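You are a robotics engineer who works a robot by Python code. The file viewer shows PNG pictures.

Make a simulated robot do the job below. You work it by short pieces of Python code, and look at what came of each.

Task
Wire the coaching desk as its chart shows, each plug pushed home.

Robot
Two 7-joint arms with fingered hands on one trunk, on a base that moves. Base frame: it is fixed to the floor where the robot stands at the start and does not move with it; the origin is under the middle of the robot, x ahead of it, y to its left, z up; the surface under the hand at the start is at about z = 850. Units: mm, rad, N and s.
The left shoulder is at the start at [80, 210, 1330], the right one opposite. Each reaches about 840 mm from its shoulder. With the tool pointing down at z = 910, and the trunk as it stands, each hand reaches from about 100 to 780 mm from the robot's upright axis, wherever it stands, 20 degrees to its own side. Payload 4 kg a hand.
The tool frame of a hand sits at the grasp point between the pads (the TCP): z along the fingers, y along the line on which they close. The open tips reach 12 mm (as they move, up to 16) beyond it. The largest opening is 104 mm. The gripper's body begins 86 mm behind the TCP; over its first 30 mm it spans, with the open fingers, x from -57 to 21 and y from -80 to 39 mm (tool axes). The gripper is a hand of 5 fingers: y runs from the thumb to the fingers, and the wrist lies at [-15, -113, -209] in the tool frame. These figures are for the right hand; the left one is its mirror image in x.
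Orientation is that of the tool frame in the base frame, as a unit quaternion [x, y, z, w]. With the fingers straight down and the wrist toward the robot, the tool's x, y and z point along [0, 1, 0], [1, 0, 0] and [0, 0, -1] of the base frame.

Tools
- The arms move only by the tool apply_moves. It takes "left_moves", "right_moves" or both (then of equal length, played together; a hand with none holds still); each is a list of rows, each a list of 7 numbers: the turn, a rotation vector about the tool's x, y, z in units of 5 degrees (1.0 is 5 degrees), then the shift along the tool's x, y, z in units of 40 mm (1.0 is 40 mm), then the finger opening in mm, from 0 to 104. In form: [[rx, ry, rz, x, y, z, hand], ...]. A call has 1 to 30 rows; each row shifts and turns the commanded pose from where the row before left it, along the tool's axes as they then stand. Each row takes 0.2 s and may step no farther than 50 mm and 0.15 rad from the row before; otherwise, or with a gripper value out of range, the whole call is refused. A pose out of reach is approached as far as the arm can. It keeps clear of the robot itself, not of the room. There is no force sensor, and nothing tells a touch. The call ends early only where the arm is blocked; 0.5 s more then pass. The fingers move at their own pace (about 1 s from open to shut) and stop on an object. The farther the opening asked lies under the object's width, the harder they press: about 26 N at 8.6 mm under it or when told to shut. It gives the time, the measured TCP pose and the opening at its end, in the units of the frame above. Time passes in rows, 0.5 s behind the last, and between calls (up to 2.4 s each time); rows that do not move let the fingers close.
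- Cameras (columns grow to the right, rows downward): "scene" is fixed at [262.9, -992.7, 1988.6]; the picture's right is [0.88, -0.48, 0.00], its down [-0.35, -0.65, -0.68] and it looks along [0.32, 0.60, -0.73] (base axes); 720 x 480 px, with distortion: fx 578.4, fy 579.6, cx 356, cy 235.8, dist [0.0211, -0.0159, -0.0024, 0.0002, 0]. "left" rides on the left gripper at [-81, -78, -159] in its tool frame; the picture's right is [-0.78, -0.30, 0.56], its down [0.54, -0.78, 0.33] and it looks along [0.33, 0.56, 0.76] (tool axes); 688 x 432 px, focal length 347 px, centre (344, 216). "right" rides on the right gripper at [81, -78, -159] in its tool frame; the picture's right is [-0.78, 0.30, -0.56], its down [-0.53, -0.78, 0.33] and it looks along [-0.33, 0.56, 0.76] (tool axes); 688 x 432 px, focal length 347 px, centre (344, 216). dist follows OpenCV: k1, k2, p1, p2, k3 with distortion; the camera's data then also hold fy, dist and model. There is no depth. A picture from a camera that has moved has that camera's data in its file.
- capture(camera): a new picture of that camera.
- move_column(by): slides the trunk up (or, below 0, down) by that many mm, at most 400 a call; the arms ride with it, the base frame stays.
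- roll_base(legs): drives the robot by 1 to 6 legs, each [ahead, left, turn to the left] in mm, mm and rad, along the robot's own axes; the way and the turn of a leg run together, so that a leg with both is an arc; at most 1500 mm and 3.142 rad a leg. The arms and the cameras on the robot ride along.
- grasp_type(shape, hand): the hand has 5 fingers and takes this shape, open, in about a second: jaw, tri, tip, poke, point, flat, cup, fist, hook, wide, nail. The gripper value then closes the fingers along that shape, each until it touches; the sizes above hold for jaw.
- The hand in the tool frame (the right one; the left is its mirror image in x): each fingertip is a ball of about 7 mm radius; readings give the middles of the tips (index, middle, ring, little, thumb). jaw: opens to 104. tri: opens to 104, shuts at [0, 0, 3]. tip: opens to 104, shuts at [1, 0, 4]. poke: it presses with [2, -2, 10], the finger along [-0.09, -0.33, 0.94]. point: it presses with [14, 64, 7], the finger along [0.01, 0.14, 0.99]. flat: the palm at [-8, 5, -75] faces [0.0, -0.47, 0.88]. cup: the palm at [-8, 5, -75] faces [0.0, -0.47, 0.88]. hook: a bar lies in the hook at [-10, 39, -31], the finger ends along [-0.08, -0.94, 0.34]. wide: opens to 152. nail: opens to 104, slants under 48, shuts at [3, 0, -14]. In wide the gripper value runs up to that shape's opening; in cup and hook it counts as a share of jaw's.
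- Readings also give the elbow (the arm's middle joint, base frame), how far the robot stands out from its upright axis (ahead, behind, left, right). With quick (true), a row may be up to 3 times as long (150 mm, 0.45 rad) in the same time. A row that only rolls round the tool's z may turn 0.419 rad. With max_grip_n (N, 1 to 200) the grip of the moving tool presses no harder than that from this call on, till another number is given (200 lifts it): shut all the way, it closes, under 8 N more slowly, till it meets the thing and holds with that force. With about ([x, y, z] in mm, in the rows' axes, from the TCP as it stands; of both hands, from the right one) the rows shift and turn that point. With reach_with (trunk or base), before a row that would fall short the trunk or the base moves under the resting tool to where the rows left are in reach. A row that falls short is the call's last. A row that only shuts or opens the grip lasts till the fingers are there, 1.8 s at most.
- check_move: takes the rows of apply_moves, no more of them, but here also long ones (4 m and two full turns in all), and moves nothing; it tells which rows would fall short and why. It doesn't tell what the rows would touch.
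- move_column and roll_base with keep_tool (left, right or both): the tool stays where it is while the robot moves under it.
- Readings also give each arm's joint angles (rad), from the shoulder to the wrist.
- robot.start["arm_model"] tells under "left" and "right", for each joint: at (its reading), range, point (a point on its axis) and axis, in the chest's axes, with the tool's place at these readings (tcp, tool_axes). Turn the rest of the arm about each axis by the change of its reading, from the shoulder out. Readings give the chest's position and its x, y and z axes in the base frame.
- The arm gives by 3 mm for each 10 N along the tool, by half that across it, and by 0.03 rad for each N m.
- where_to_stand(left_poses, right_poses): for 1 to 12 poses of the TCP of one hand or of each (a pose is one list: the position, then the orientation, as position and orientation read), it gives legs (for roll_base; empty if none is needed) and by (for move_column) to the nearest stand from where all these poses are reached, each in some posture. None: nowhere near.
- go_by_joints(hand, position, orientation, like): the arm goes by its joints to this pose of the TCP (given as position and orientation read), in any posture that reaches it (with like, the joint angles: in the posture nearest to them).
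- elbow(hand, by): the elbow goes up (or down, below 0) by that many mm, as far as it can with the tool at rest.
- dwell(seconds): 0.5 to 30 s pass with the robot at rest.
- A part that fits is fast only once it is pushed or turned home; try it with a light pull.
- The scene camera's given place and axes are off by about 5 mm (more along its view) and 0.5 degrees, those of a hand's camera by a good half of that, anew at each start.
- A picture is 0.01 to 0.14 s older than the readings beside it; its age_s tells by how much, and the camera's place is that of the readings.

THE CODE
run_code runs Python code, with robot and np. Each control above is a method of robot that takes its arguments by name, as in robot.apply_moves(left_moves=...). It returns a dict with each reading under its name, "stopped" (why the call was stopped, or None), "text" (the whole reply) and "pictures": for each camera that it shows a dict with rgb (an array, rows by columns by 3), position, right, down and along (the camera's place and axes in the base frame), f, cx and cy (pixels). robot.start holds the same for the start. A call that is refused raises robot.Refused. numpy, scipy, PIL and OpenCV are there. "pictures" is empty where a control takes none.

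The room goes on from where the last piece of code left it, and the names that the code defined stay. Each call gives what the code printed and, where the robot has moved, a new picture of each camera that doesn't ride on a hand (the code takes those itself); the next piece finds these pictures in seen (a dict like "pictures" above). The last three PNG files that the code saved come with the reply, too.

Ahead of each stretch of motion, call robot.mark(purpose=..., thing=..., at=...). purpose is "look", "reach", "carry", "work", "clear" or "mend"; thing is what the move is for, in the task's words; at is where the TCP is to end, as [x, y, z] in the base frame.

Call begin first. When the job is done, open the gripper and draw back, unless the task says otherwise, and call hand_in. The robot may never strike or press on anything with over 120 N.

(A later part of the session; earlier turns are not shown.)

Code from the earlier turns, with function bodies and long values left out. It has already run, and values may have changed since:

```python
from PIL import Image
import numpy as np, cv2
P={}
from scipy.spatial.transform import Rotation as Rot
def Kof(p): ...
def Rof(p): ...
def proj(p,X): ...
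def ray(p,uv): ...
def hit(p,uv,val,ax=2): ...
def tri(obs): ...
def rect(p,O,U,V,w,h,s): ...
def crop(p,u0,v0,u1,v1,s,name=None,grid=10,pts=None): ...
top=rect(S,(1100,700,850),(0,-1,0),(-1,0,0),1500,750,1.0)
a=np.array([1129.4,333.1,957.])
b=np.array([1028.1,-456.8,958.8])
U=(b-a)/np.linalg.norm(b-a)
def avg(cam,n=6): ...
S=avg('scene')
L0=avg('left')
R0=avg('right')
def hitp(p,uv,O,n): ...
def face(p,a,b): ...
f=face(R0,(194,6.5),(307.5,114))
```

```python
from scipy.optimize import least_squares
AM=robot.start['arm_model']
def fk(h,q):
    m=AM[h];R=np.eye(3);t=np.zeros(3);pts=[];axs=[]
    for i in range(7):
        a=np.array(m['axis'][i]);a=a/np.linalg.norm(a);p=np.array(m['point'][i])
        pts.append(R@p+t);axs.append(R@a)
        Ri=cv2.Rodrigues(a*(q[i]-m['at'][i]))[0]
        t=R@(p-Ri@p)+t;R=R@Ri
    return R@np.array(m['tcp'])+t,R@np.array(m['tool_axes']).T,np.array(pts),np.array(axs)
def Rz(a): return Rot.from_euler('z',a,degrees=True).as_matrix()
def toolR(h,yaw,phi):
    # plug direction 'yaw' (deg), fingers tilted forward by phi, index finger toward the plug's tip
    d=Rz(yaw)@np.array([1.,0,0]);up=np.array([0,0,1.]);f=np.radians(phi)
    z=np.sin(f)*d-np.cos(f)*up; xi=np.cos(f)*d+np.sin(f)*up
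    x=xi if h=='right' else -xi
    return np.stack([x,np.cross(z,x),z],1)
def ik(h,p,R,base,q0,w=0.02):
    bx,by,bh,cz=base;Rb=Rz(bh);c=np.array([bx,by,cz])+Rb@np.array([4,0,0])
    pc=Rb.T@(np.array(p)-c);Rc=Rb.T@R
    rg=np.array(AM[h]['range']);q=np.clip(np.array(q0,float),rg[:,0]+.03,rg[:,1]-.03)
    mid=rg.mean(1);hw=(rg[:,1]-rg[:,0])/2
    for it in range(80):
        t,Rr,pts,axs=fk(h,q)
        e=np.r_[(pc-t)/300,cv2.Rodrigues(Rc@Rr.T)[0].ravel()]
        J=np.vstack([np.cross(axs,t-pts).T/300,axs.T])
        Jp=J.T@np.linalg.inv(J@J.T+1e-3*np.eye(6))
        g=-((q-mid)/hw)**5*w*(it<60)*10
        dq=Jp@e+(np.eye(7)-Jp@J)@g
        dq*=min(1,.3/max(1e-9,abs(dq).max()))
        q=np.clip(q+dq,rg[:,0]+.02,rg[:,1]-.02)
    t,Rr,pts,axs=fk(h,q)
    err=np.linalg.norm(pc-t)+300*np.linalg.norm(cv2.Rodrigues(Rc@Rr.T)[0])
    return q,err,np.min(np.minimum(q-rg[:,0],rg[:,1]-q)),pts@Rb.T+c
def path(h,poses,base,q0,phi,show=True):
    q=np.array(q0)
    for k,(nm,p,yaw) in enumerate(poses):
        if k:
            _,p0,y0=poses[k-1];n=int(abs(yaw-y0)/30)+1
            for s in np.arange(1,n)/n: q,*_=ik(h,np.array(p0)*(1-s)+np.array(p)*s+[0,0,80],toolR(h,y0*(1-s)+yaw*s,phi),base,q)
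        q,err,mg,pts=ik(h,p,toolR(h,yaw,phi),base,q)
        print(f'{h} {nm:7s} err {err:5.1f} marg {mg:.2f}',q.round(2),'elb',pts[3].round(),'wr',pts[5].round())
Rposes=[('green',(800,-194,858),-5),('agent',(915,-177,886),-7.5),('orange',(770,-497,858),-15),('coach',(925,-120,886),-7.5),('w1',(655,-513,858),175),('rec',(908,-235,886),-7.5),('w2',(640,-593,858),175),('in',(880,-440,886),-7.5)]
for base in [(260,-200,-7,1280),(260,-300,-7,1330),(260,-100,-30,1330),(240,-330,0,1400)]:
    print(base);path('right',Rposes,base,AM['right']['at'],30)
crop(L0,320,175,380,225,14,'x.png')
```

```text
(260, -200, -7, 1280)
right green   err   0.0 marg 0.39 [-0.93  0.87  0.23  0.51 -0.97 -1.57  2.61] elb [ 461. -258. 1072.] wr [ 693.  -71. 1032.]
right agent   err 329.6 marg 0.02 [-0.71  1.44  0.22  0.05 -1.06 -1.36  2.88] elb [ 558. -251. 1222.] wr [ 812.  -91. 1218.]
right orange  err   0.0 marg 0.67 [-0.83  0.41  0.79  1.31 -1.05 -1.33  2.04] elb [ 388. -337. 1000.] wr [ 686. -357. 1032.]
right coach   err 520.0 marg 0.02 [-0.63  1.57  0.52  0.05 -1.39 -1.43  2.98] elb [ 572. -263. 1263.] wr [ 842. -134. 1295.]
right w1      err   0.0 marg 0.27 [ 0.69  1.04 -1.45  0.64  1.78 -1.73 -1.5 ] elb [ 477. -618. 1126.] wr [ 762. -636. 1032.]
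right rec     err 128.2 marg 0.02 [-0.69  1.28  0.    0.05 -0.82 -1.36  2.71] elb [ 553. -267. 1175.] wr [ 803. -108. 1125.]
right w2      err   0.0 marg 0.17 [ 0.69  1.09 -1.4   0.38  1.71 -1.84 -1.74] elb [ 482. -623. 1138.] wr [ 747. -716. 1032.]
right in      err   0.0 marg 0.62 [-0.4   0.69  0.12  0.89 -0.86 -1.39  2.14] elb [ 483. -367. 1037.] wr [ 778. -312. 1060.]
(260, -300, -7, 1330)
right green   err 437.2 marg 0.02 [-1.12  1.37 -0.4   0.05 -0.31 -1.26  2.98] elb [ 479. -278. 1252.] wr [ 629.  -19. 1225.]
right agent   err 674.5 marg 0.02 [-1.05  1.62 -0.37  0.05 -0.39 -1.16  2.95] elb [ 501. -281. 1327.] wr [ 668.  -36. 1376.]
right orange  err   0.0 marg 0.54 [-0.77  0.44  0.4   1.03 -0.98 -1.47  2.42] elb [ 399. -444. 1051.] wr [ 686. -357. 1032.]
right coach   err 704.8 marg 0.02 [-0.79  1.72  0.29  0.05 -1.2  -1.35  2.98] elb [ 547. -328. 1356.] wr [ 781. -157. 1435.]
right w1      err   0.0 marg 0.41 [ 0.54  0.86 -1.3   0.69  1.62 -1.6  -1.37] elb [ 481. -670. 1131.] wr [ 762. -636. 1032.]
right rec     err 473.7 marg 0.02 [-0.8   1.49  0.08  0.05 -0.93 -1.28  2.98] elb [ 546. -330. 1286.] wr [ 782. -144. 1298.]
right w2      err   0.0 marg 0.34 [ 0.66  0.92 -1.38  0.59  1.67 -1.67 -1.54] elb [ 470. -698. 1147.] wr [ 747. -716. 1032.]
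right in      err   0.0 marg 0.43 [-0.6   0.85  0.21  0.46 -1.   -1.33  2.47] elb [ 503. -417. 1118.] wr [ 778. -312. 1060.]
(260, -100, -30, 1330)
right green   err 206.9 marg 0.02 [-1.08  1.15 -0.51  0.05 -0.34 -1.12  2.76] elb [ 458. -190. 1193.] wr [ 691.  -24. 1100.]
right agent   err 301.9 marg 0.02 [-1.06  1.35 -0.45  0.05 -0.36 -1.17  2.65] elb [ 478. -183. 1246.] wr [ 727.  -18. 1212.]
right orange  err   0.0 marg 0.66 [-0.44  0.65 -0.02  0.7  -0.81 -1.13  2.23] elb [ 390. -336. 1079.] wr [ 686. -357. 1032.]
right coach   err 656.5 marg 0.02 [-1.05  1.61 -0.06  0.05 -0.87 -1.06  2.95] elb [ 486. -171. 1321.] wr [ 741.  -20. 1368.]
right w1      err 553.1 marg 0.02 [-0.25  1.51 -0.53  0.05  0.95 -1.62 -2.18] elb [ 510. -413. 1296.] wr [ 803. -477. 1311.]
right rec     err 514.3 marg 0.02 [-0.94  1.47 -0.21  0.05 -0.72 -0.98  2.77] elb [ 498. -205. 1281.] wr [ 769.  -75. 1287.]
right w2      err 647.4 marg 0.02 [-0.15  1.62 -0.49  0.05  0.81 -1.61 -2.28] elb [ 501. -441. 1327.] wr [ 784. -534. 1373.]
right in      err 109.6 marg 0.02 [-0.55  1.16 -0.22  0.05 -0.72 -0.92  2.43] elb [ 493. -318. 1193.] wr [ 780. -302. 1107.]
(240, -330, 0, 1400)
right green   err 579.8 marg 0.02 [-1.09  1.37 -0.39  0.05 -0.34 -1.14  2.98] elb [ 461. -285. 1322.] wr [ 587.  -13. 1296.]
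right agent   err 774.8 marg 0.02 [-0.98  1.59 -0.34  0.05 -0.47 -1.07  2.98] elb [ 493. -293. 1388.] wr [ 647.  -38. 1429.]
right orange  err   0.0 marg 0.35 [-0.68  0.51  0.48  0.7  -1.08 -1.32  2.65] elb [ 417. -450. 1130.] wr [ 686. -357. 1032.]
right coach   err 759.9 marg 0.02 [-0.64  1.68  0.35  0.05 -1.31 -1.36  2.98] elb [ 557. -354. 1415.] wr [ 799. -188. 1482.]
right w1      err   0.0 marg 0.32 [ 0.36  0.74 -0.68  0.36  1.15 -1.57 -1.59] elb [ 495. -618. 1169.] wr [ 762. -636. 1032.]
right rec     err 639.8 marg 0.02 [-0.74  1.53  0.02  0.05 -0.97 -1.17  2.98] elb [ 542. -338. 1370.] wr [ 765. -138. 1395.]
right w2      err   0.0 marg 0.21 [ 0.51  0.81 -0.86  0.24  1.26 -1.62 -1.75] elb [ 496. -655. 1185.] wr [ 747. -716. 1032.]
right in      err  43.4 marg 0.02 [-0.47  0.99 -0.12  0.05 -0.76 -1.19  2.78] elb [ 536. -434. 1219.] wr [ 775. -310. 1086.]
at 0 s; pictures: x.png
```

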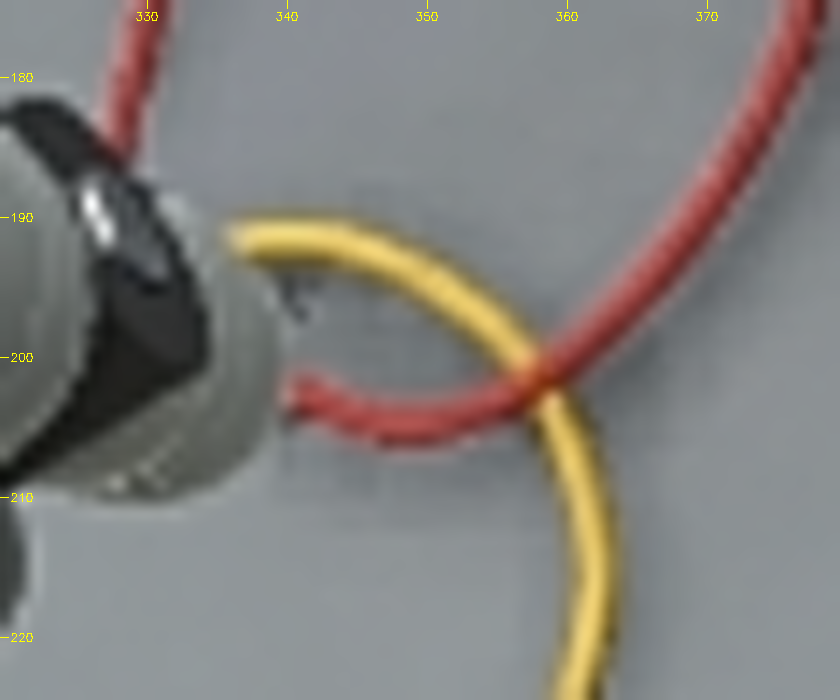

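```python
Lposes=[('red1',(904,136,858),-37),('audio',(950,72,886),-7.5),('red2',(853,78,858),-40),('phone',(930,-62,886),-7.5)]
Yposes=[('y1',(713,520,858),88),('voice',(985,311,886),-7.5),('y2',(633,538,858),86),('lan',(966,188,886),-7.5)]
for base in [(330,-200,-7,1250),(330,-150,-7,1200),(320,-180,0,1250)]:
    print(base);path('right',Rposes,base,AM['right']['at'],30);path('left',Lposes,base,AM['left']['at'],30)
for base in [(380,330,-7,1250),(400,300,10,1250),(380,380,-7,1200)]:
    print(base);path('right',Yposes,base,AM['right']['at'],30);path('left',Yposes,base,AM['left']['at'],30)
```

```text
(330, -200, -7, 1250)
right green   err   0.0 marg 0.32 [-1.26  0.7   0.6   0.96 -1.17 -1.69  2.44] elb [ 451. -248. 1011.] wr [ 693.  -71. 1032.]
right agent   err   0.0 marg 0.08 [-0.87  1.19  0.58  0.12 -1.34 -1.54  2.69] elb [ 578. -225. 1125.] wr [ 813.  -49. 1060.]
right orange  err   0.0 marg 0.48 [-1.12  0.19  0.91  1.65 -0.92 -1.52  2.01] elb [ 396. -372.  953.] wr [ 686. -357. 1032.]
right coach   err 340.0 marg 0.02 [-0.76  1.46  0.58  0.05 -1.37 -1.52  2.98] elb [ 617. -233. 1202.] wr [ 870.  -70. 1201.]
right w1      err   0.0 marg 0.34 [ 1.03  1.08 -1.68  1.11  1.87 -1.67 -1.33] elb [ 474. -669. 1111.] wr [ 762. -636. 1032.]
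right rec     err   0.0 marg 0.49 [-0.98  0.97  0.71  0.64 -1.38 -1.51  2.4 ] elb [ 532. -229. 1068.] wr [ 806. -107. 1060.]
right w2      err   0.0 marg 0.24 [ 1.08  1.14 -1.7   0.93  1.89 -1.77 -1.55] elb [ 465. -681. 1129.] wr [ 747. -716. 1032.]
right in      err   0.0 marg 0.47 [-0.53  0.48  0.22  1.32 -0.87 -1.54  2.  ] elb [ 495. -366.  975.] wr [ 778. -312. 1060.]
left red1    err   0.0 marg 0.98 [ 0.17  0.2   0.37  1.58  0.   -0.97  0.66] elb [479.  -6. 953.] wr [ 742.  116. 1032.]
left audio   err   0.0 marg 0.78 [-0.28  0.43  0.47  1.42 -0.76 -1.22  1.57] elb [533. -52. 970.] wr [ 819.  -25. 1060.]
left red2    err   0.0 marg 0.77 [-0.3  -0.03  0.67  1.8  -0.02 -0.97  0.82] elb [409.  -2. 951.] wr [ 690.   67. 1032.]
left phone   err   0.0 marg 0.74 [-0.88  0.58  0.91  1.37 -1.12 -1.27  1.77] elb [ 506. -138.  992.] wr [ 799. -159. 1060.]
(330, -150, -7, 1200)
right green   err   0.0 marg 0.29 [-1.32  0.65  0.71  1.27 -1.24 -1.72  2.19] elb [ 435. -204.  953.] wr [ 693.  -71. 1032.]
right agent   err   0.0 marg 0.49 [-1.04  1.09  0.9   0.68 -1.58 -1.52  2.31] elb [ 531. -152. 1050.] wr [ 813.  -49. 1060.]
right orange  err   0.0 marg 0.63 [-1.23  0.49  1.39  1.78 -1.09 -1.29  1.61] elb [ 429. -236.  934.] wr [ 686. -357. 1032.]
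right coach   err   0.0 marg 0.14 [-0.89  1.27  0.76  0.17 -1.52 -1.59  2.6 ] elb [ 578. -162. 1097.] wr [ 823.    8. 1060.]
right w1      err   0.0 marg 0.24 [ 1.07  1.23 -1.69  1.08  1.99 -1.76 -1.38] elb [ 470. -639. 1103.] wr [ 762. -636. 1032.]
right rec     err   0.0 marg 0.48 [-1.02  0.93  0.79  0.95 -1.4  -1.52  2.13] elb [ 518. -178. 1010.] wr [ 806. -107. 1060.]
right w2      err   0.0 marg 0.13 [ 1.09  1.28 -1.72  0.85  1.98 -1.88 -1.62] elb [ 468. -644. 1117.] wr [ 747. -716. 1032.]
right in      err   0.0 marg 0.41 [-0.35  0.5   0.12  1.45 -0.8  -1.6   1.82] elb [ 509. -337.  928.] wr [ 778. -312. 1060.]
left red1    err   0.0 marg 0.82 [ 0.06  0.21  0.33  1.74 -0.12 -1.14  0.83] elb [481.  40. 903.] wr [ 742.  116. 1032.]
left audio   err   0.0 marg 0.65 [-0.47  0.54  0.58  1.49 -0.88 -1.36  1.54] elb [546. -38. 934.] wr [ 819.  -25. 1060.]
left red2    err   0.0 marg 0.62 [-0.74  0.02  0.95  1.94 -0.18 -1.17  0.97] elb [421.  43. 900.] wr [ 690.   67. 1032.]
left phone   err   0.0 marg 0.76 [-1.04  0.83  1.12  1.36 -1.39 -1.25  1.72] elb [ 506. -157.  992.] wr [ 799. -159. 1060.]
(320, -180, 0, 1250)
right green   err   0.0 marg 0.31 [-1.21  0.61  0.67  1.14 -1.17 -1.7   2.37] elb [ 445. -237.  995.] wr [ 693.  -71. 1032.]
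right agent   err   0.0 marg 0.50 [-0.91  1.04  0.85  0.54 -1.52 -1.51  2.47] elb [ 545. -182. 1087.] wr [ 813.  -49. 1060.]
right orange  err   0.0 marg 0.51 [-1.14  0.12  1.11  1.72 -0.87 -1.49  1.97] elb [ 396. -358.  951.] wr [ 686. -357. 1032.]
right coach   err  66.7 marg 0.02 [-0.74  1.27  0.62  0.05 -1.39 -1.55  2.79] elb [ 601. -191. 1146.] wr [ 833.   -9. 1087.]
right w1      err   0.0 marg 0.32 [ 1.22  1.11 -1.72  1.11  1.89 -1.69 -1.4 ] elb [ 475. -650. 1120.] wr [ 762. -636. 1032.]
right rec     err   0.0 marg 0.51 [-0.93  0.87  0.8   0.85 -1.39 -1.49  2.28] elb [ 522. -203. 1048.] wr [ 806. -107. 1060.]
right w2      err   0.0 marg 0.21 [ 1.24  1.17 -1.73  0.89  1.9  -1.8  -1.62] elb [ 471. -658. 1135.] wr [ 747. -716. 1032.]
right in      err   0.0 marg 0.47 [-0.31  0.4   0.16  1.42 -0.82 -1.53  1.95] elb [ 496. -356.  967.] wr [ 778. -312. 1060.]
left red1    err   0.0 marg 1.06 [ 0.02  0.28  0.28  1.49 -0.11 -0.95  0.8 ] elb [465.  26. 956.] wr [ 742.  116. 1032.]
left audio   err   0.0 marg 0.80 [-0.43  0.55  0.47  1.25 -0.85 -1.21  1.65] elb [527. -37. 986.] wr [ 819.  -25. 1060.]
left red2    err   0.0 marg 0.86 [-0.53  0.09  0.7   1.71 -0.15 -0.98  0.89] elb [406.  13. 950.] wr [ 690.   67. 1032.]
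left phone   err   0.0 marg 0.79 [-0.94  0.73  0.91  1.16 -1.25 -1.22  1.84] elb [ 502. -132. 1019.] wr [ 799. -159. 1060.]
(380, 330, -7, 1250)
right y1      err   0.0 marg 0.86 [-0.45  0.32 -0.94  1.55 -0.3  -1.15  1.58] elb [519. 124. 962.] wr [ 595.  407. 1032.]
right voice   err   0.0 marg 0.27 [-0.86  1.12  0.72  0.31 -1.46 -1.48  2.54] elb [ 621.  299. 1106.] wr [ 883.  439. 1060.]
right y2      err   0.0 marg 0.74 [-1.01  0.21 -0.53  1.59 -0.53 -1.27  1.71] elb [472. 141. 953.] wr [ 512.  429. 1032.]
right lan     err   0.0 marg 0.67 [-0.99  0.86  0.95  0.97 -1.44 -1.33  2.11] elb [ 565.  290. 1046.] wr [ 864.  316. 1060.]
left y1      err   0.0 marg 0.27 [ 0.49  1.29 -2.09  1.45  1.75 -1.74 -1.86] elb [ 751.  651. 1178.] wr [ 822.  399. 1032.]
left voice   err  74.4 marg 0.02 [-0.28  1.54 -2.45  0.92  1.43 -1.35 -2.98] elb [ 768.  424. 1258.] wr [ 853.  215. 1060.]
left y2      err   0.0 marg 0.36 [ 0.61  1.27 -2.2   1.75  1.67 -1.65 -1.67] elb [ 735.  679. 1172.] wr [ 738.  413. 1032.]
left lan     err 155.2 marg 0.02 [-0.64  1.32 -2.12  0.3   1.28 -1.51 -2.98] elb [ 709.  339. 1185.] wr [ 831.   94. 1060.]
(400, 300, 10, 1250)
right y1      err   0.0 marg 0.74 [-0.34  0.2  -0.92  1.65 -0.47 -1.26  1.71] elb [566. 117. 954.] wr [ 595.  407. 1032.]
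right voice   err   0.0 marg 0.53 [-0.96  0.96  1.09  0.85 -1.63 -1.48  2.36] elb [ 602.  334. 1072.] wr [ 883.  439. 1060.]
right y2      err   0.0 marg 0.60 [-1.05  0.18 -0.42  1.6  -0.65 -1.41  1.89] elb [537. 140. 952.] wr [ 512.  429. 1032.]
right lan     err   0.0 marg 0.67 [-1.06  0.77  1.24  1.33 -1.48 -1.34  2.03] elb [ 565.  306. 1030.] wr [ 864.  316. 1060.]
left y1      err   0.0 marg 0.03 [-1.23  1.08  1.77  1.29 -1.79 -1.75  2.97] elb [ 558.  280. 1112.] wr [ 822.  398. 1032.]
left voice   err   0.0 marg 0.69 [-1.11  0.96  0.88  0.72 -1.49 -1.29  2.17] elb [ 572.  319. 1069.] wr [ 854.  214. 1060.]
left y2      err   0.0 marg 0.15 [-1.47  1.1   1.99  1.63 -1.78 -1.6   2.85] elb [ 498.  255. 1122.] wr [ 738.  413. 1032.]
left lan     err 213.5 marg 0.02 [-0.92  1.35  0.65  0.05 -1.5  -1.42  2.78] elb [ 647.  315. 1171.] wr [ 880.  129. 1136.]
(380, 380, -7, 1200)
right y1      err   0.0 marg 0.74 [-0.25  0.23 -0.98  1.82 -0.25 -1.27  1.37] elb [494. 153. 906.] wr [ 595.  407. 1032.]
right voice   err   0.0 marg 0.56 [-0.98  1.07  0.92  0.74 -1.57 -1.45  2.22] elb [ 592.  367. 1046.] wr [ 883.  439. 1060.]
right y2      err   0.0 marg 0.63 [-0.97  0.1  -0.48  1.87 -0.52 -1.38  1.53] elb [450. 165. 900.] wr [ 512.  429. 1032.]
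right lan     err   0.0 marg 0.71 [-0.99  0.9   1.05  1.17 -1.46 -1.3   1.87] elb [ 570.  349. 1007.] wr [ 864.  316. 1060.]
left y1      err   0.0 marg 0.23 [ 0.36  1.4  -2.01  1.47  1.92 -1.78 -1.75] elb [ 771.  666. 1159.] wr [ 822.  399. 1032.]
left voice   err 107.8 marg 0.02 [-0.37  1.59 -2.37  0.82  1.47 -1.47 -2.98] elb [ 757.  450. 1222.] wr [ 852.  215. 1060.]
left y2      err   0.0 marg 0.34 [ 0.44  1.37 -2.07  1.78  1.87 -1.67 -1.55] elb [ 762.  687. 1152.] wr [ 738.  413. 1032.]
left lan     err 230.3 marg 0.02 [-0.92  1.33 -1.75  0.05  1.04 -1.53 -2.98] elb [ 650.  337. 1132.] wr [ 764.   69. 1055.]
at 0 s; pictures: none, as the robot has not moved
```

```python
robot.mark(purpose='reach',thing='green headset plug',at=[800,-194,860])
r=robot.grasp_type(shape='tip',hand='right')
print(r['text'])
p=robot.capture(camera='right')['pictures']['right']
crop(p,0,0,688,432,2,'r.png',grid=50)
```

```text
time_s: 0.9
left_position: [442.1, 182.8, 1116.1]
left_orientation: [0.707, 0.707, 0.0, 0.0]
left_opening: 103.6
left_shape: jaw
left_fingertips: [[-5.8, 57.9, 3.2], [11.1, 58.9, 3.8], [28.3, 60.4, 0.6], [42.8, 56.4, -19.5], [0.5, -59.3, 2.6]]
left_joint angles: [-0.063, 0.473, 0.016, 2.166, -0.038, -1.993, 0.017]
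left_elbow: [200.8, 202.6, 1056.2]
right_position: [518.6, -292.6, 1148.9]
right_orientation: [0.707, 0.707, 0.0, -0.002]
right_opening: 103.4
right_shape: tip
right_fingertips: [[1.4, 57.7, 2.8], [-8.9, -3.9, -42.2], [-24.7, -7.8, -50.4], [-37.8, -8.5, -56.0], [0.1, -59.3, 1.7]]
right_joint angles: [0.67, 0.82, -0.487, 1.81, 0.489, -1.84, 0.106]
right_elbow: [238.0, -347.4, 1113.7]
trunk travel left (down, up): [-705.0, 135.0]
robot x, y, heading: [-0.6, -1.3, 0.0]
stands out: [587.0, 270.0, 278.0, 410.0]
chest position: [3.5, -0.6, 1329.3]
chest axes: [[1.0, 0.0, -0.0023], [0.0, 1.0, 0.0005], [0.0023, -0.0005, 1.0]]
at 1 s; pictures: scene, r.png
```

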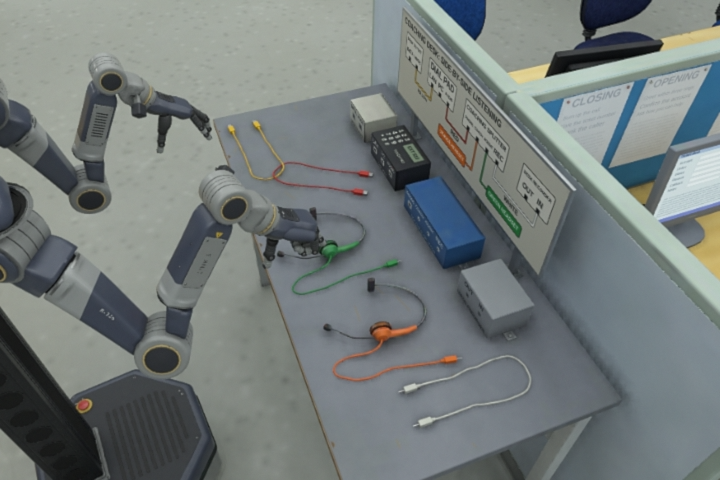

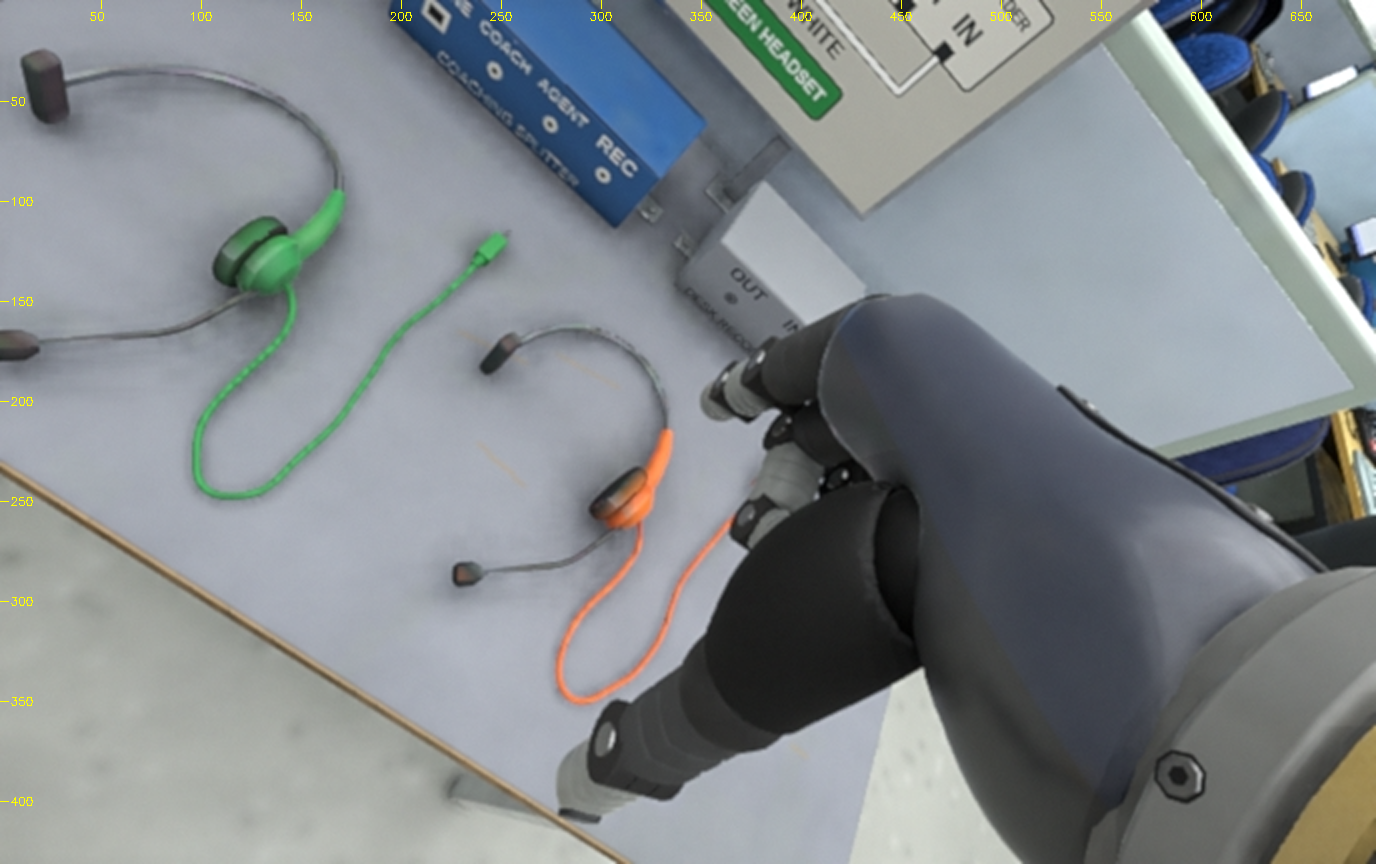

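```python
for base in [(360,-190,0,1270),(370,-170,-7,1270),(350,-200,8,1270)]:
    print(base);path('right',Rposes[:4],base,AM['right']['at'],35);path('right',Rposes[4:],base,AM['right']['at'],30);path('left',Lposes,base,AM['left']['at'],35)
```

```text
(360, -190, 0, 1270)
right green   err   0.0 marg 0.26 [-1.31  0.48  0.58  1.18 -1.1  -1.75  2.56] elb [ 462. -277.  996.] wr [ 678.  -69. 1021.]
right agent   err   0.0 marg 0.45 [-1.08  0.91  0.89  0.71 -1.53 -1.49  2.55] elb [ 536. -190. 1076.] wr [ 799.  -47. 1049.]
right orange  err   0.0 marg 0.48 [-0.6  -0.15  0.35  1.79 -0.8  -1.53  2.28] elb [ 384. -430.  977.] wr [ 672. -353. 1021.]
right coach   err   0.0 marg 0.16 [-0.88  1.1   0.44  0.2  -1.22 -1.58  2.83] elb [ 599. -194. 1118.] wr [ 809.   10. 1049.]
right w1      err   0.0 marg 0.37 [ 1.35  1.06 -1.81  1.24  1.84 -1.64 -1.39] elb [ 479. -662. 1129.] wr [ 762. -636. 1032.]
right rec     err   0.0 marg 0.48 [-1.06  0.78  0.83  0.96 -1.35 -1.53  2.31] elb [ 527. -217. 1047.] wr [ 806. -107. 1060.]
right w2      err   0.0 marg 0.28 [ 1.38  1.13 -1.82  1.04  1.87 -1.73 -1.61] elb [ 474. -672. 1148.] wr [ 747. -716. 1032.]
right in      err   0.0 marg 0.42 [-0.21  0.27 -0.06  1.52 -0.77 -1.59  2.05] elb [ 500. -388.  976.] wr [ 778. -312. 1060.]
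left red1    err   0.0 marg 0.99 [ 0.08  0.11  0.29  1.57  0.07 -0.82  0.72] elb [455.  16. 970.] wr [ 730.  125. 1021.]
left audio   err   0.0 marg 0.85 [-0.38  0.32  0.34  1.43 -0.76 -1.16  1.77] elb [511. -14. 980.] wr [ 804.  -23. 1049.]
left red2    err   0.0 marg 0.80 [-0.31 -0.13  0.48  1.77 -0.   -0.8   0.94] elb [385.  29. 975.] wr [ 679.   76. 1021.]
left phone   err   0.0 marg 0.69 [-0.88  0.43  0.58  1.34 -1.   -1.32  2.02] elb [502. -70. 990.] wr [ 784. -157. 1049.]
(370, -170, -7, 1270)
right green   err   0.0 marg 0.26 [-1.31  0.46  0.45  1.17 -1.04 -1.74  2.55] elb [ 461. -276.  994.] wr [ 678.  -69. 1021.]
right agent   err   0.0 marg 0.46 [-1.13  0.9   0.81  0.68 -1.48 -1.48  2.54] elb [ 534. -188. 1074.] wr [ 799.  -47. 1049.]
right orange  err   0.0 marg 0.53 [-0.76 -0.11  0.45  1.75 -0.79 -1.48  2.23] elb [ 380. -410.  974.] wr [ 672. -353. 1021.]
right coach   err   0.0 marg 0.11 [-0.96  1.12  0.41  0.15 -1.21 -1.55  2.83] elb [ 595. -188. 1124.] wr [ 809.   10. 1049.]
right w1      err   0.0 marg 0.33 [ 1.17  1.06 -1.75  1.15  1.83 -1.67 -1.42] elb [ 477. -647. 1127.] wr [ 762. -636. 1032.]
right rec     err   0.0 marg 0.48 [-1.09  0.77  0.74  0.93 -1.29 -1.53  2.31] elb [ 526. -216. 1045.] wr [ 806. -107. 1060.]
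right w2      err   0.0 marg 0.24 [ 1.19  1.13 -1.76  0.93  1.85 -1.77 -1.65] elb [ 475. -656. 1145.] wr [ 747. -716. 1032.]
right in      err   0.0 marg 0.45 [-0.27  0.31 -0.08  1.47 -0.76 -1.56  2.03] elb [ 497. -379.  979.] wr [ 778. -312. 1060.]
left red1    err   0.0 marg 0.88 [ 0.16 -0.02  0.32  1.69  0.09 -0.82  0.75] elb [452.  22. 971.] wr [ 730.  125. 1021.]
left audio   err   0.0 marg 0.77 [-0.21  0.21  0.21  1.56 -0.73 -1.23  1.83] elb [515.  11. 973.] wr [ 804.  -23. 1049.]
left red2    err   0.0 marg 0.70 [-0.1  -0.26  0.35  1.87 -0.03 -0.77  1.01] elb [382.  43. 985.] wr [ 679.   76. 1021.]
left phone   err   0.0 marg 0.56 [-0.69  0.31  0.35  1.45 -0.91 -1.45  2.09] elb [522. -28. 979.] wr [ 784. -157. 1049.]
(350, -200, 8, 1270)
right green   err   0.0 marg 0.24 [-1.28  0.45  0.66  1.24 -1.12 -1.76  2.56] elb [ 465. -280.  993.] wr [ 678.  -69. 1021.]
right agent   err   0.0 marg 0.48 [-1.03  0.88  0.99  0.82 -1.57 -1.48  2.52] elb [ 531. -183. 1071.] wr [ 799.  -47. 1049.]
right orange  err   0.0 marg 0.33 [-1.34  0.93  2.24  1.84 -1.4  -0.55  1.76] elb [ 467. -148. 1101.] wr [ 672. -353. 1021.]
right coach   err   0.0 marg 0.26 [-0.9   1.05  0.93  0.4  -1.64 -1.54  2.74] elb [ 575. -169. 1111.] wr [ 809.   10. 1049.]
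right w1      err   0.0 marg 0.32 [ 1.55  1.1  -1.88  1.29  1.87 -1.6  -1.4 ] elb [ 483. -666. 1140.] wr [ 762. -636. 1032.]
right rec     err   0.0 marg 0.48 [-1.01  0.74  0.9   1.05 -1.36 -1.53  2.29] elb [ 525. -213. 1041.] wr [ 806. -107. 1060.]
right w2      err   0.0 marg 0.14 [-1.53 -1.01  1.5   1.09  1.65 -1.85 -1.6 ] elb [ 465. -652. 1112.] wr [ 747. -716. 1032.]
right in      err   0.0 marg 0.63 [-0.96  0.35  1.08  1.59 -1.03 -1.38  1.87] elb [ 487. -304.  986.] wr [ 778. -312. 1060.]
left red1    err   0.0 marg 1.13 [-0.03  0.23  0.25  1.43  0.03 -0.81  0.75] elb [452.  21. 974.] wr [ 730.  125. 1021.]
left audio   err   0.0 marg 0.91 [-0.51  0.46  0.4   1.26 -0.82 -1.09  1.76] elb [508. -30. 994.] wr [ 804.  -23. 1049.]
left red2    err   0.0 marg 0.92 [-0.46  0.03  0.53  1.65 -0.02 -0.82  0.87] elb [389.  13. 970.] wr [ 679.   76. 1021.]
left phone   err   0.0 marg 0.79 [-0.97  0.56  0.65  1.18 -1.09 -1.21  1.99] elb [ 492.  -97. 1008.] wr [ 784. -157. 1049.]
at 1 s; pictures: none, as the robot has not moved
```

```python
for z in (250,320): print([hit(S,uv,z).round() for uv in [(215,440),(135,370),(190,385),(100,430),(107,475)]])
def avg(cam,n=4):
    rs=[robot.capture(camera=cam) for i in range(n)]
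    ps=[x['pictures'][cam] for x in rs]
    p=dict(ps[-1]); p['rgb']=np.mean([q['rgb'].astype(float) for q in ps],0).round().astype(np.uint8)
    return p
print(robot.capture(camera='right').keys())
print(robot.check_move(right_moves=[[0,0,0,0,0,0,100]])['text'])
```

```text
[array([ 238., -125.,  250.]), array([ 82., 235., 250.]), array([227.,  93., 250.]), array([-66.,  76., 250.]), array([-77., -75., 250.])]
[array([ 239., -160.,  320.]), array([ 89., 185., 320.]), array([229.,  49., 320.]), array([-53.,  33., 320.]), array([ -63., -112.,  320.])]
dict_keys(['stopped', 'text', 'taken', 'pictures'])
every row is in reach
right fingertips at the last pose, as now bent (base frame): [[576.0, -291.0, 1146.0], [514.0, -301.0, 1191.0], [510.0, -317.0, 1200.0], [509.0, -329.0, 1204.0], [459.0, -292.0, 1147.0]]
at 1 s; pictures: scene
```

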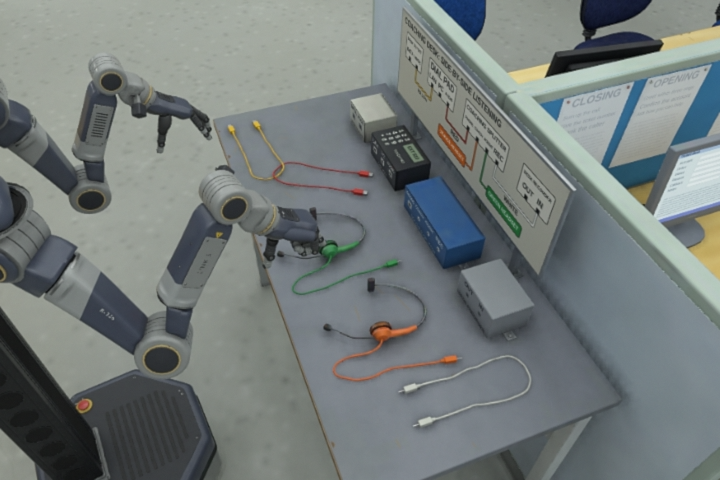

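```python
ST=dict(r)
VIEWS={'left':[L0],'right':[R0]}
def upd(r,quiet=False):
    global ST
    ST=r
    if r['stopped']: print('STOPPED:',r['stopped'])
    if not quiet:
        print('t',r['time_s'],'base',r['robot x, y, heading'],'chest',r['chest position'])
        for h in ('left','right'): print(h,r[h+'_position'],r[h+'_orientation'],'open',r[h+'_opening'],'q',np.round(r[h+'_joint angles'],2),'elb',r[h+'_elbow'])
    return r
def snap(h,name=None):
    p=avg(h); p['tcp']=np.array(ST[h+'_position']); p['quat']=np.array(ST[h+'_orientation']); p['tips']=np.array(ST[h+'_fingertips']); p['open']=ST[h+'_opening']
    VIEWS[h].append(p); print(h,'view',len(VIEWS[h])-1)
    if name: crop(p,0,0,688,432,2,name,grid=50)
    return p
for h,p in (('left',L0),('right',R0)):
    p['tcp']=np.array(robot.start[h+'_position']);p['quat']=np.array(robot.start[h+'_orientation'])
robot.mark(purpose='reach',thing='red lead plug',at=[853,78,860])
upd(robot.roll_base(legs=[[360,-170,0]]))
snap('left','l.png');snap('right','r.png')
upd(robot.move_column(by=-60))
upd(robot.grasp_type(shape='tip',hand='left'),True)
print(ST['left_fingertips'],ST['stands out'])
snap('left','l2.png');_=snap('right')
```

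```text
t 4.1 base [371.1, -168.3, 0.009] chest [374.4, -169.4, 1329.7]
left [812.7, 16.7, 1114.4] [0.705, 0.709, -0.001, -0.001] open 103.6 q [-0.06  0.47  0.02  2.16 -0.04 -1.99  0.02] elb [568.4, 37.4, 1055.8]
right [892.0, -459.0, 1147.6] [0.705, 0.709, -0.001, -0.002] open 104.1 q [ 0.67  0.82 -0.49  1.81  0.49 -1.84  0.11] elb [609.1, -513.2, 1113.7]
left view 1
right view 1
t 5.4 base [371.1, -168.4, 0.009] chest [373.1, -168.1, 1270.3]
left [812.0, 17.0, 1056.7] [0.705, 0.71, 0.0, -0.001] open 103.6 q [-0.06  0.48  0.01  2.16 -0.04 -1.99  0.02] elb [568.1, 36.7, 994.3]
right [893.7, -457.1, 1089.0] [0.705, 0.709, 0.0, -0.001] open 104.1 q [ 0.67  0.82 -0.49  1.81  0.49 -1.84  0.11] elb [607.4, -511.2, 1051.4]
[[-1.0, 58.3, 2.9], [9.0, -3.3, -45.7], [26.7, -7.0, -51.3], [36.6, -9.8, -55.5], [0.5, -59.3, 2.6]] [587.0, 270.0, 278.0, 410.0]
left view 2
right view 2
at 6 s; pictures: scene, l.png, r.png, l2.png
```

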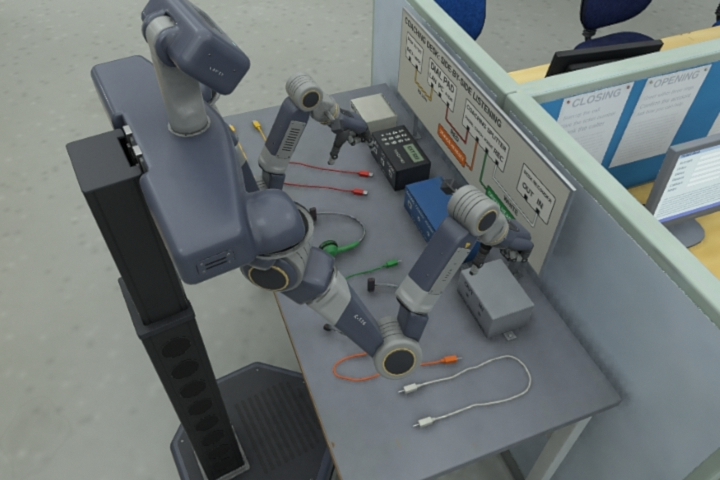

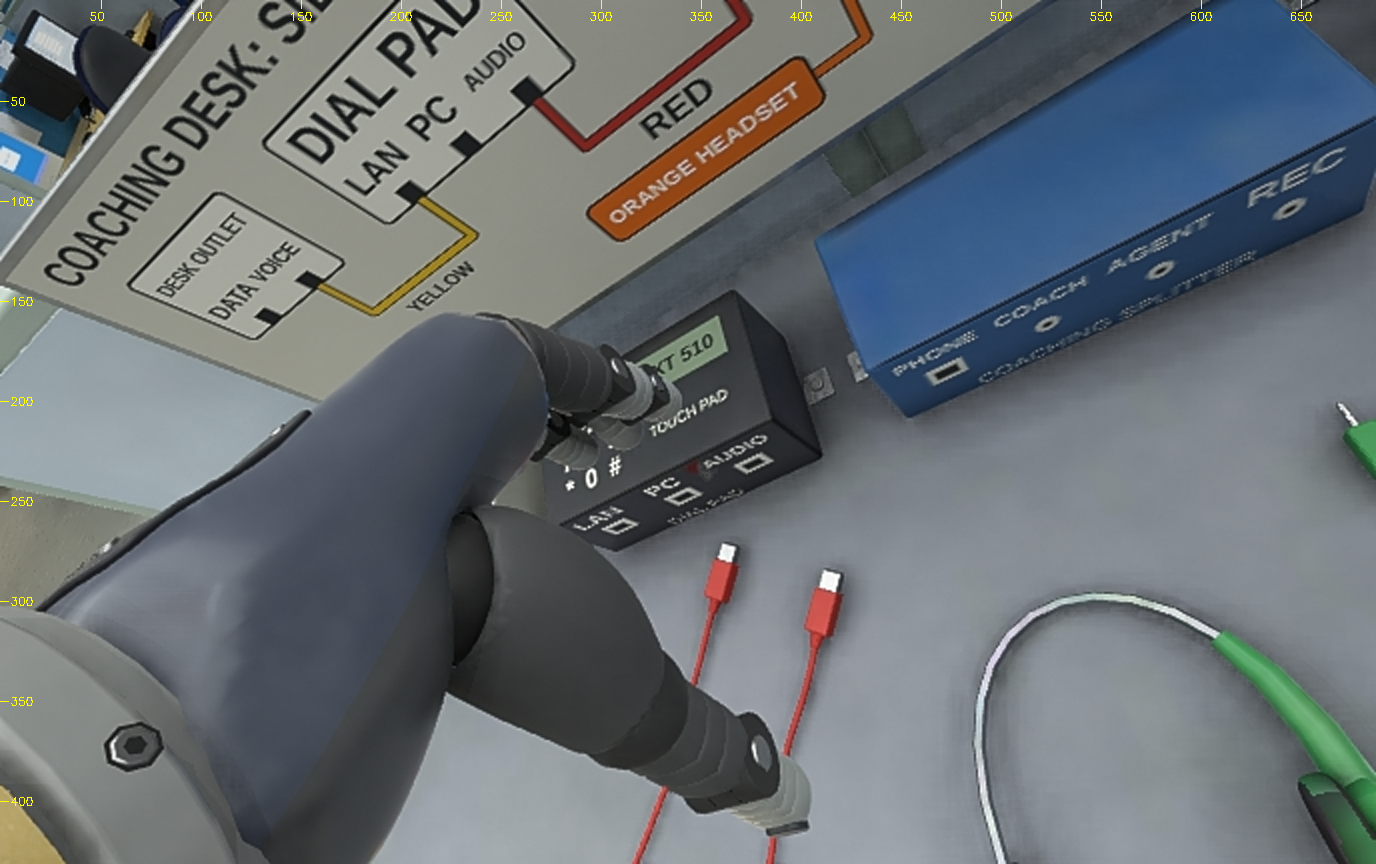

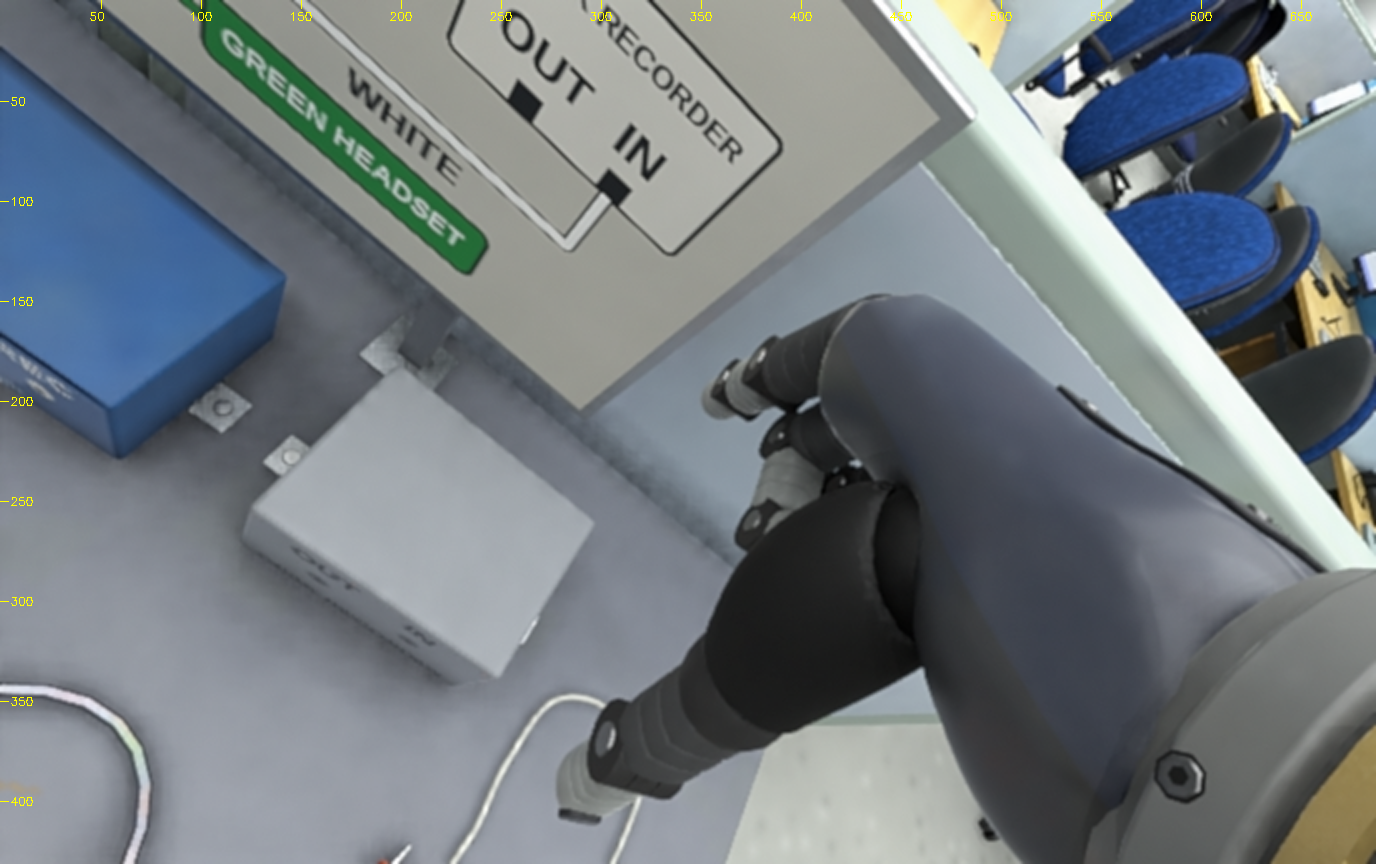

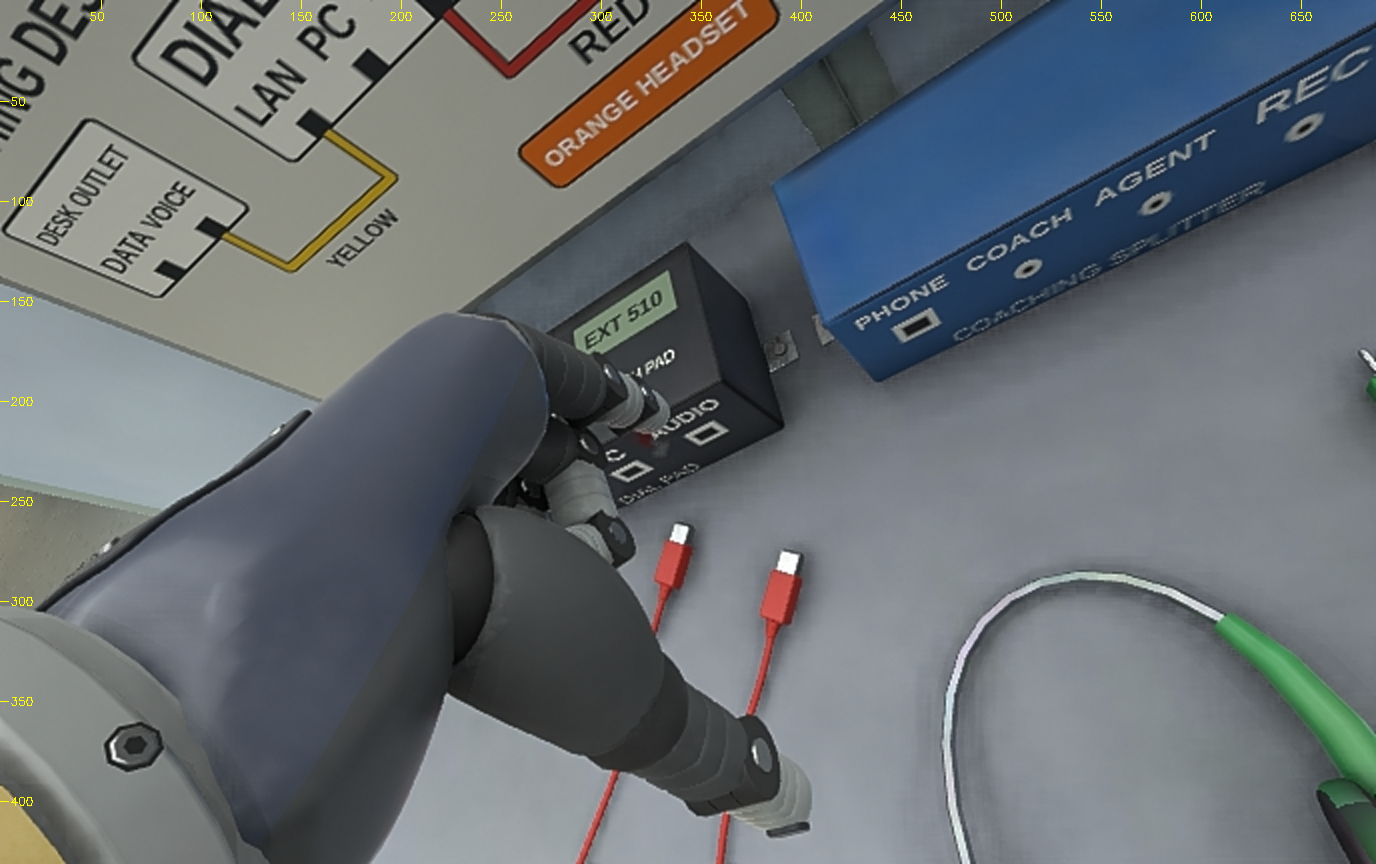

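```python
VL=VIEWS['left'];VR=VIEWS['right']
a=crop(VL[2],320,250,410,325,9);b=crop(VL[1],345,262,435,337,9)
Image.fromarray(np.hstack([a,b])).save('a.png')
a=crop(VL[2],400,125,490,200,9);b=crop(VL[1],420,150,510,225,9)
Image.fromarray(np.hstack([a,b])).save('b.png')
for p in VL+VR:
    Rt=Rot.from_quat(p['quat']).as_matrix()
    print(np.round(Rt.T@(p['position']-p['tcp']),2),np.round(Rof(p)@Rt,4).ravel())
```

```text
[ -80.9  -78.3 -159.5] [-0.7753 -0.2979  0.5569  0.5359 -0.777   0.3303  0.3343  0.5545  0.7621]
[ -80.36  -77.51 -160.38] [-0.7763 -0.2961  0.5565  0.5347 -0.7769  0.3325  0.3338  0.5557  0.7614]
[ -80.92  -79.5  -159.4 ] [-0.7761 -0.297   0.5563  0.5351 -0.777   0.3316  0.3338  0.555   0.762 ]
[  78.9   -76.65 -159.78] [-0.7767  0.2954 -0.5563 -0.5343 -0.7767  0.3335 -0.3335  0.5562  0.7612]
[  81.86  -77.32 -159.56] [-0.7765  0.293  -0.5579 -0.5337 -0.7765  0.3349 -0.3351  0.5578  0.7593]
[  79.87  -79.18 -159.68] [-0.7766  0.2969 -0.5557 -0.5346 -0.7772  0.3319 -0.3333  0.5548  0.7623]
at 6 s; pictures: a.png, b.png
```

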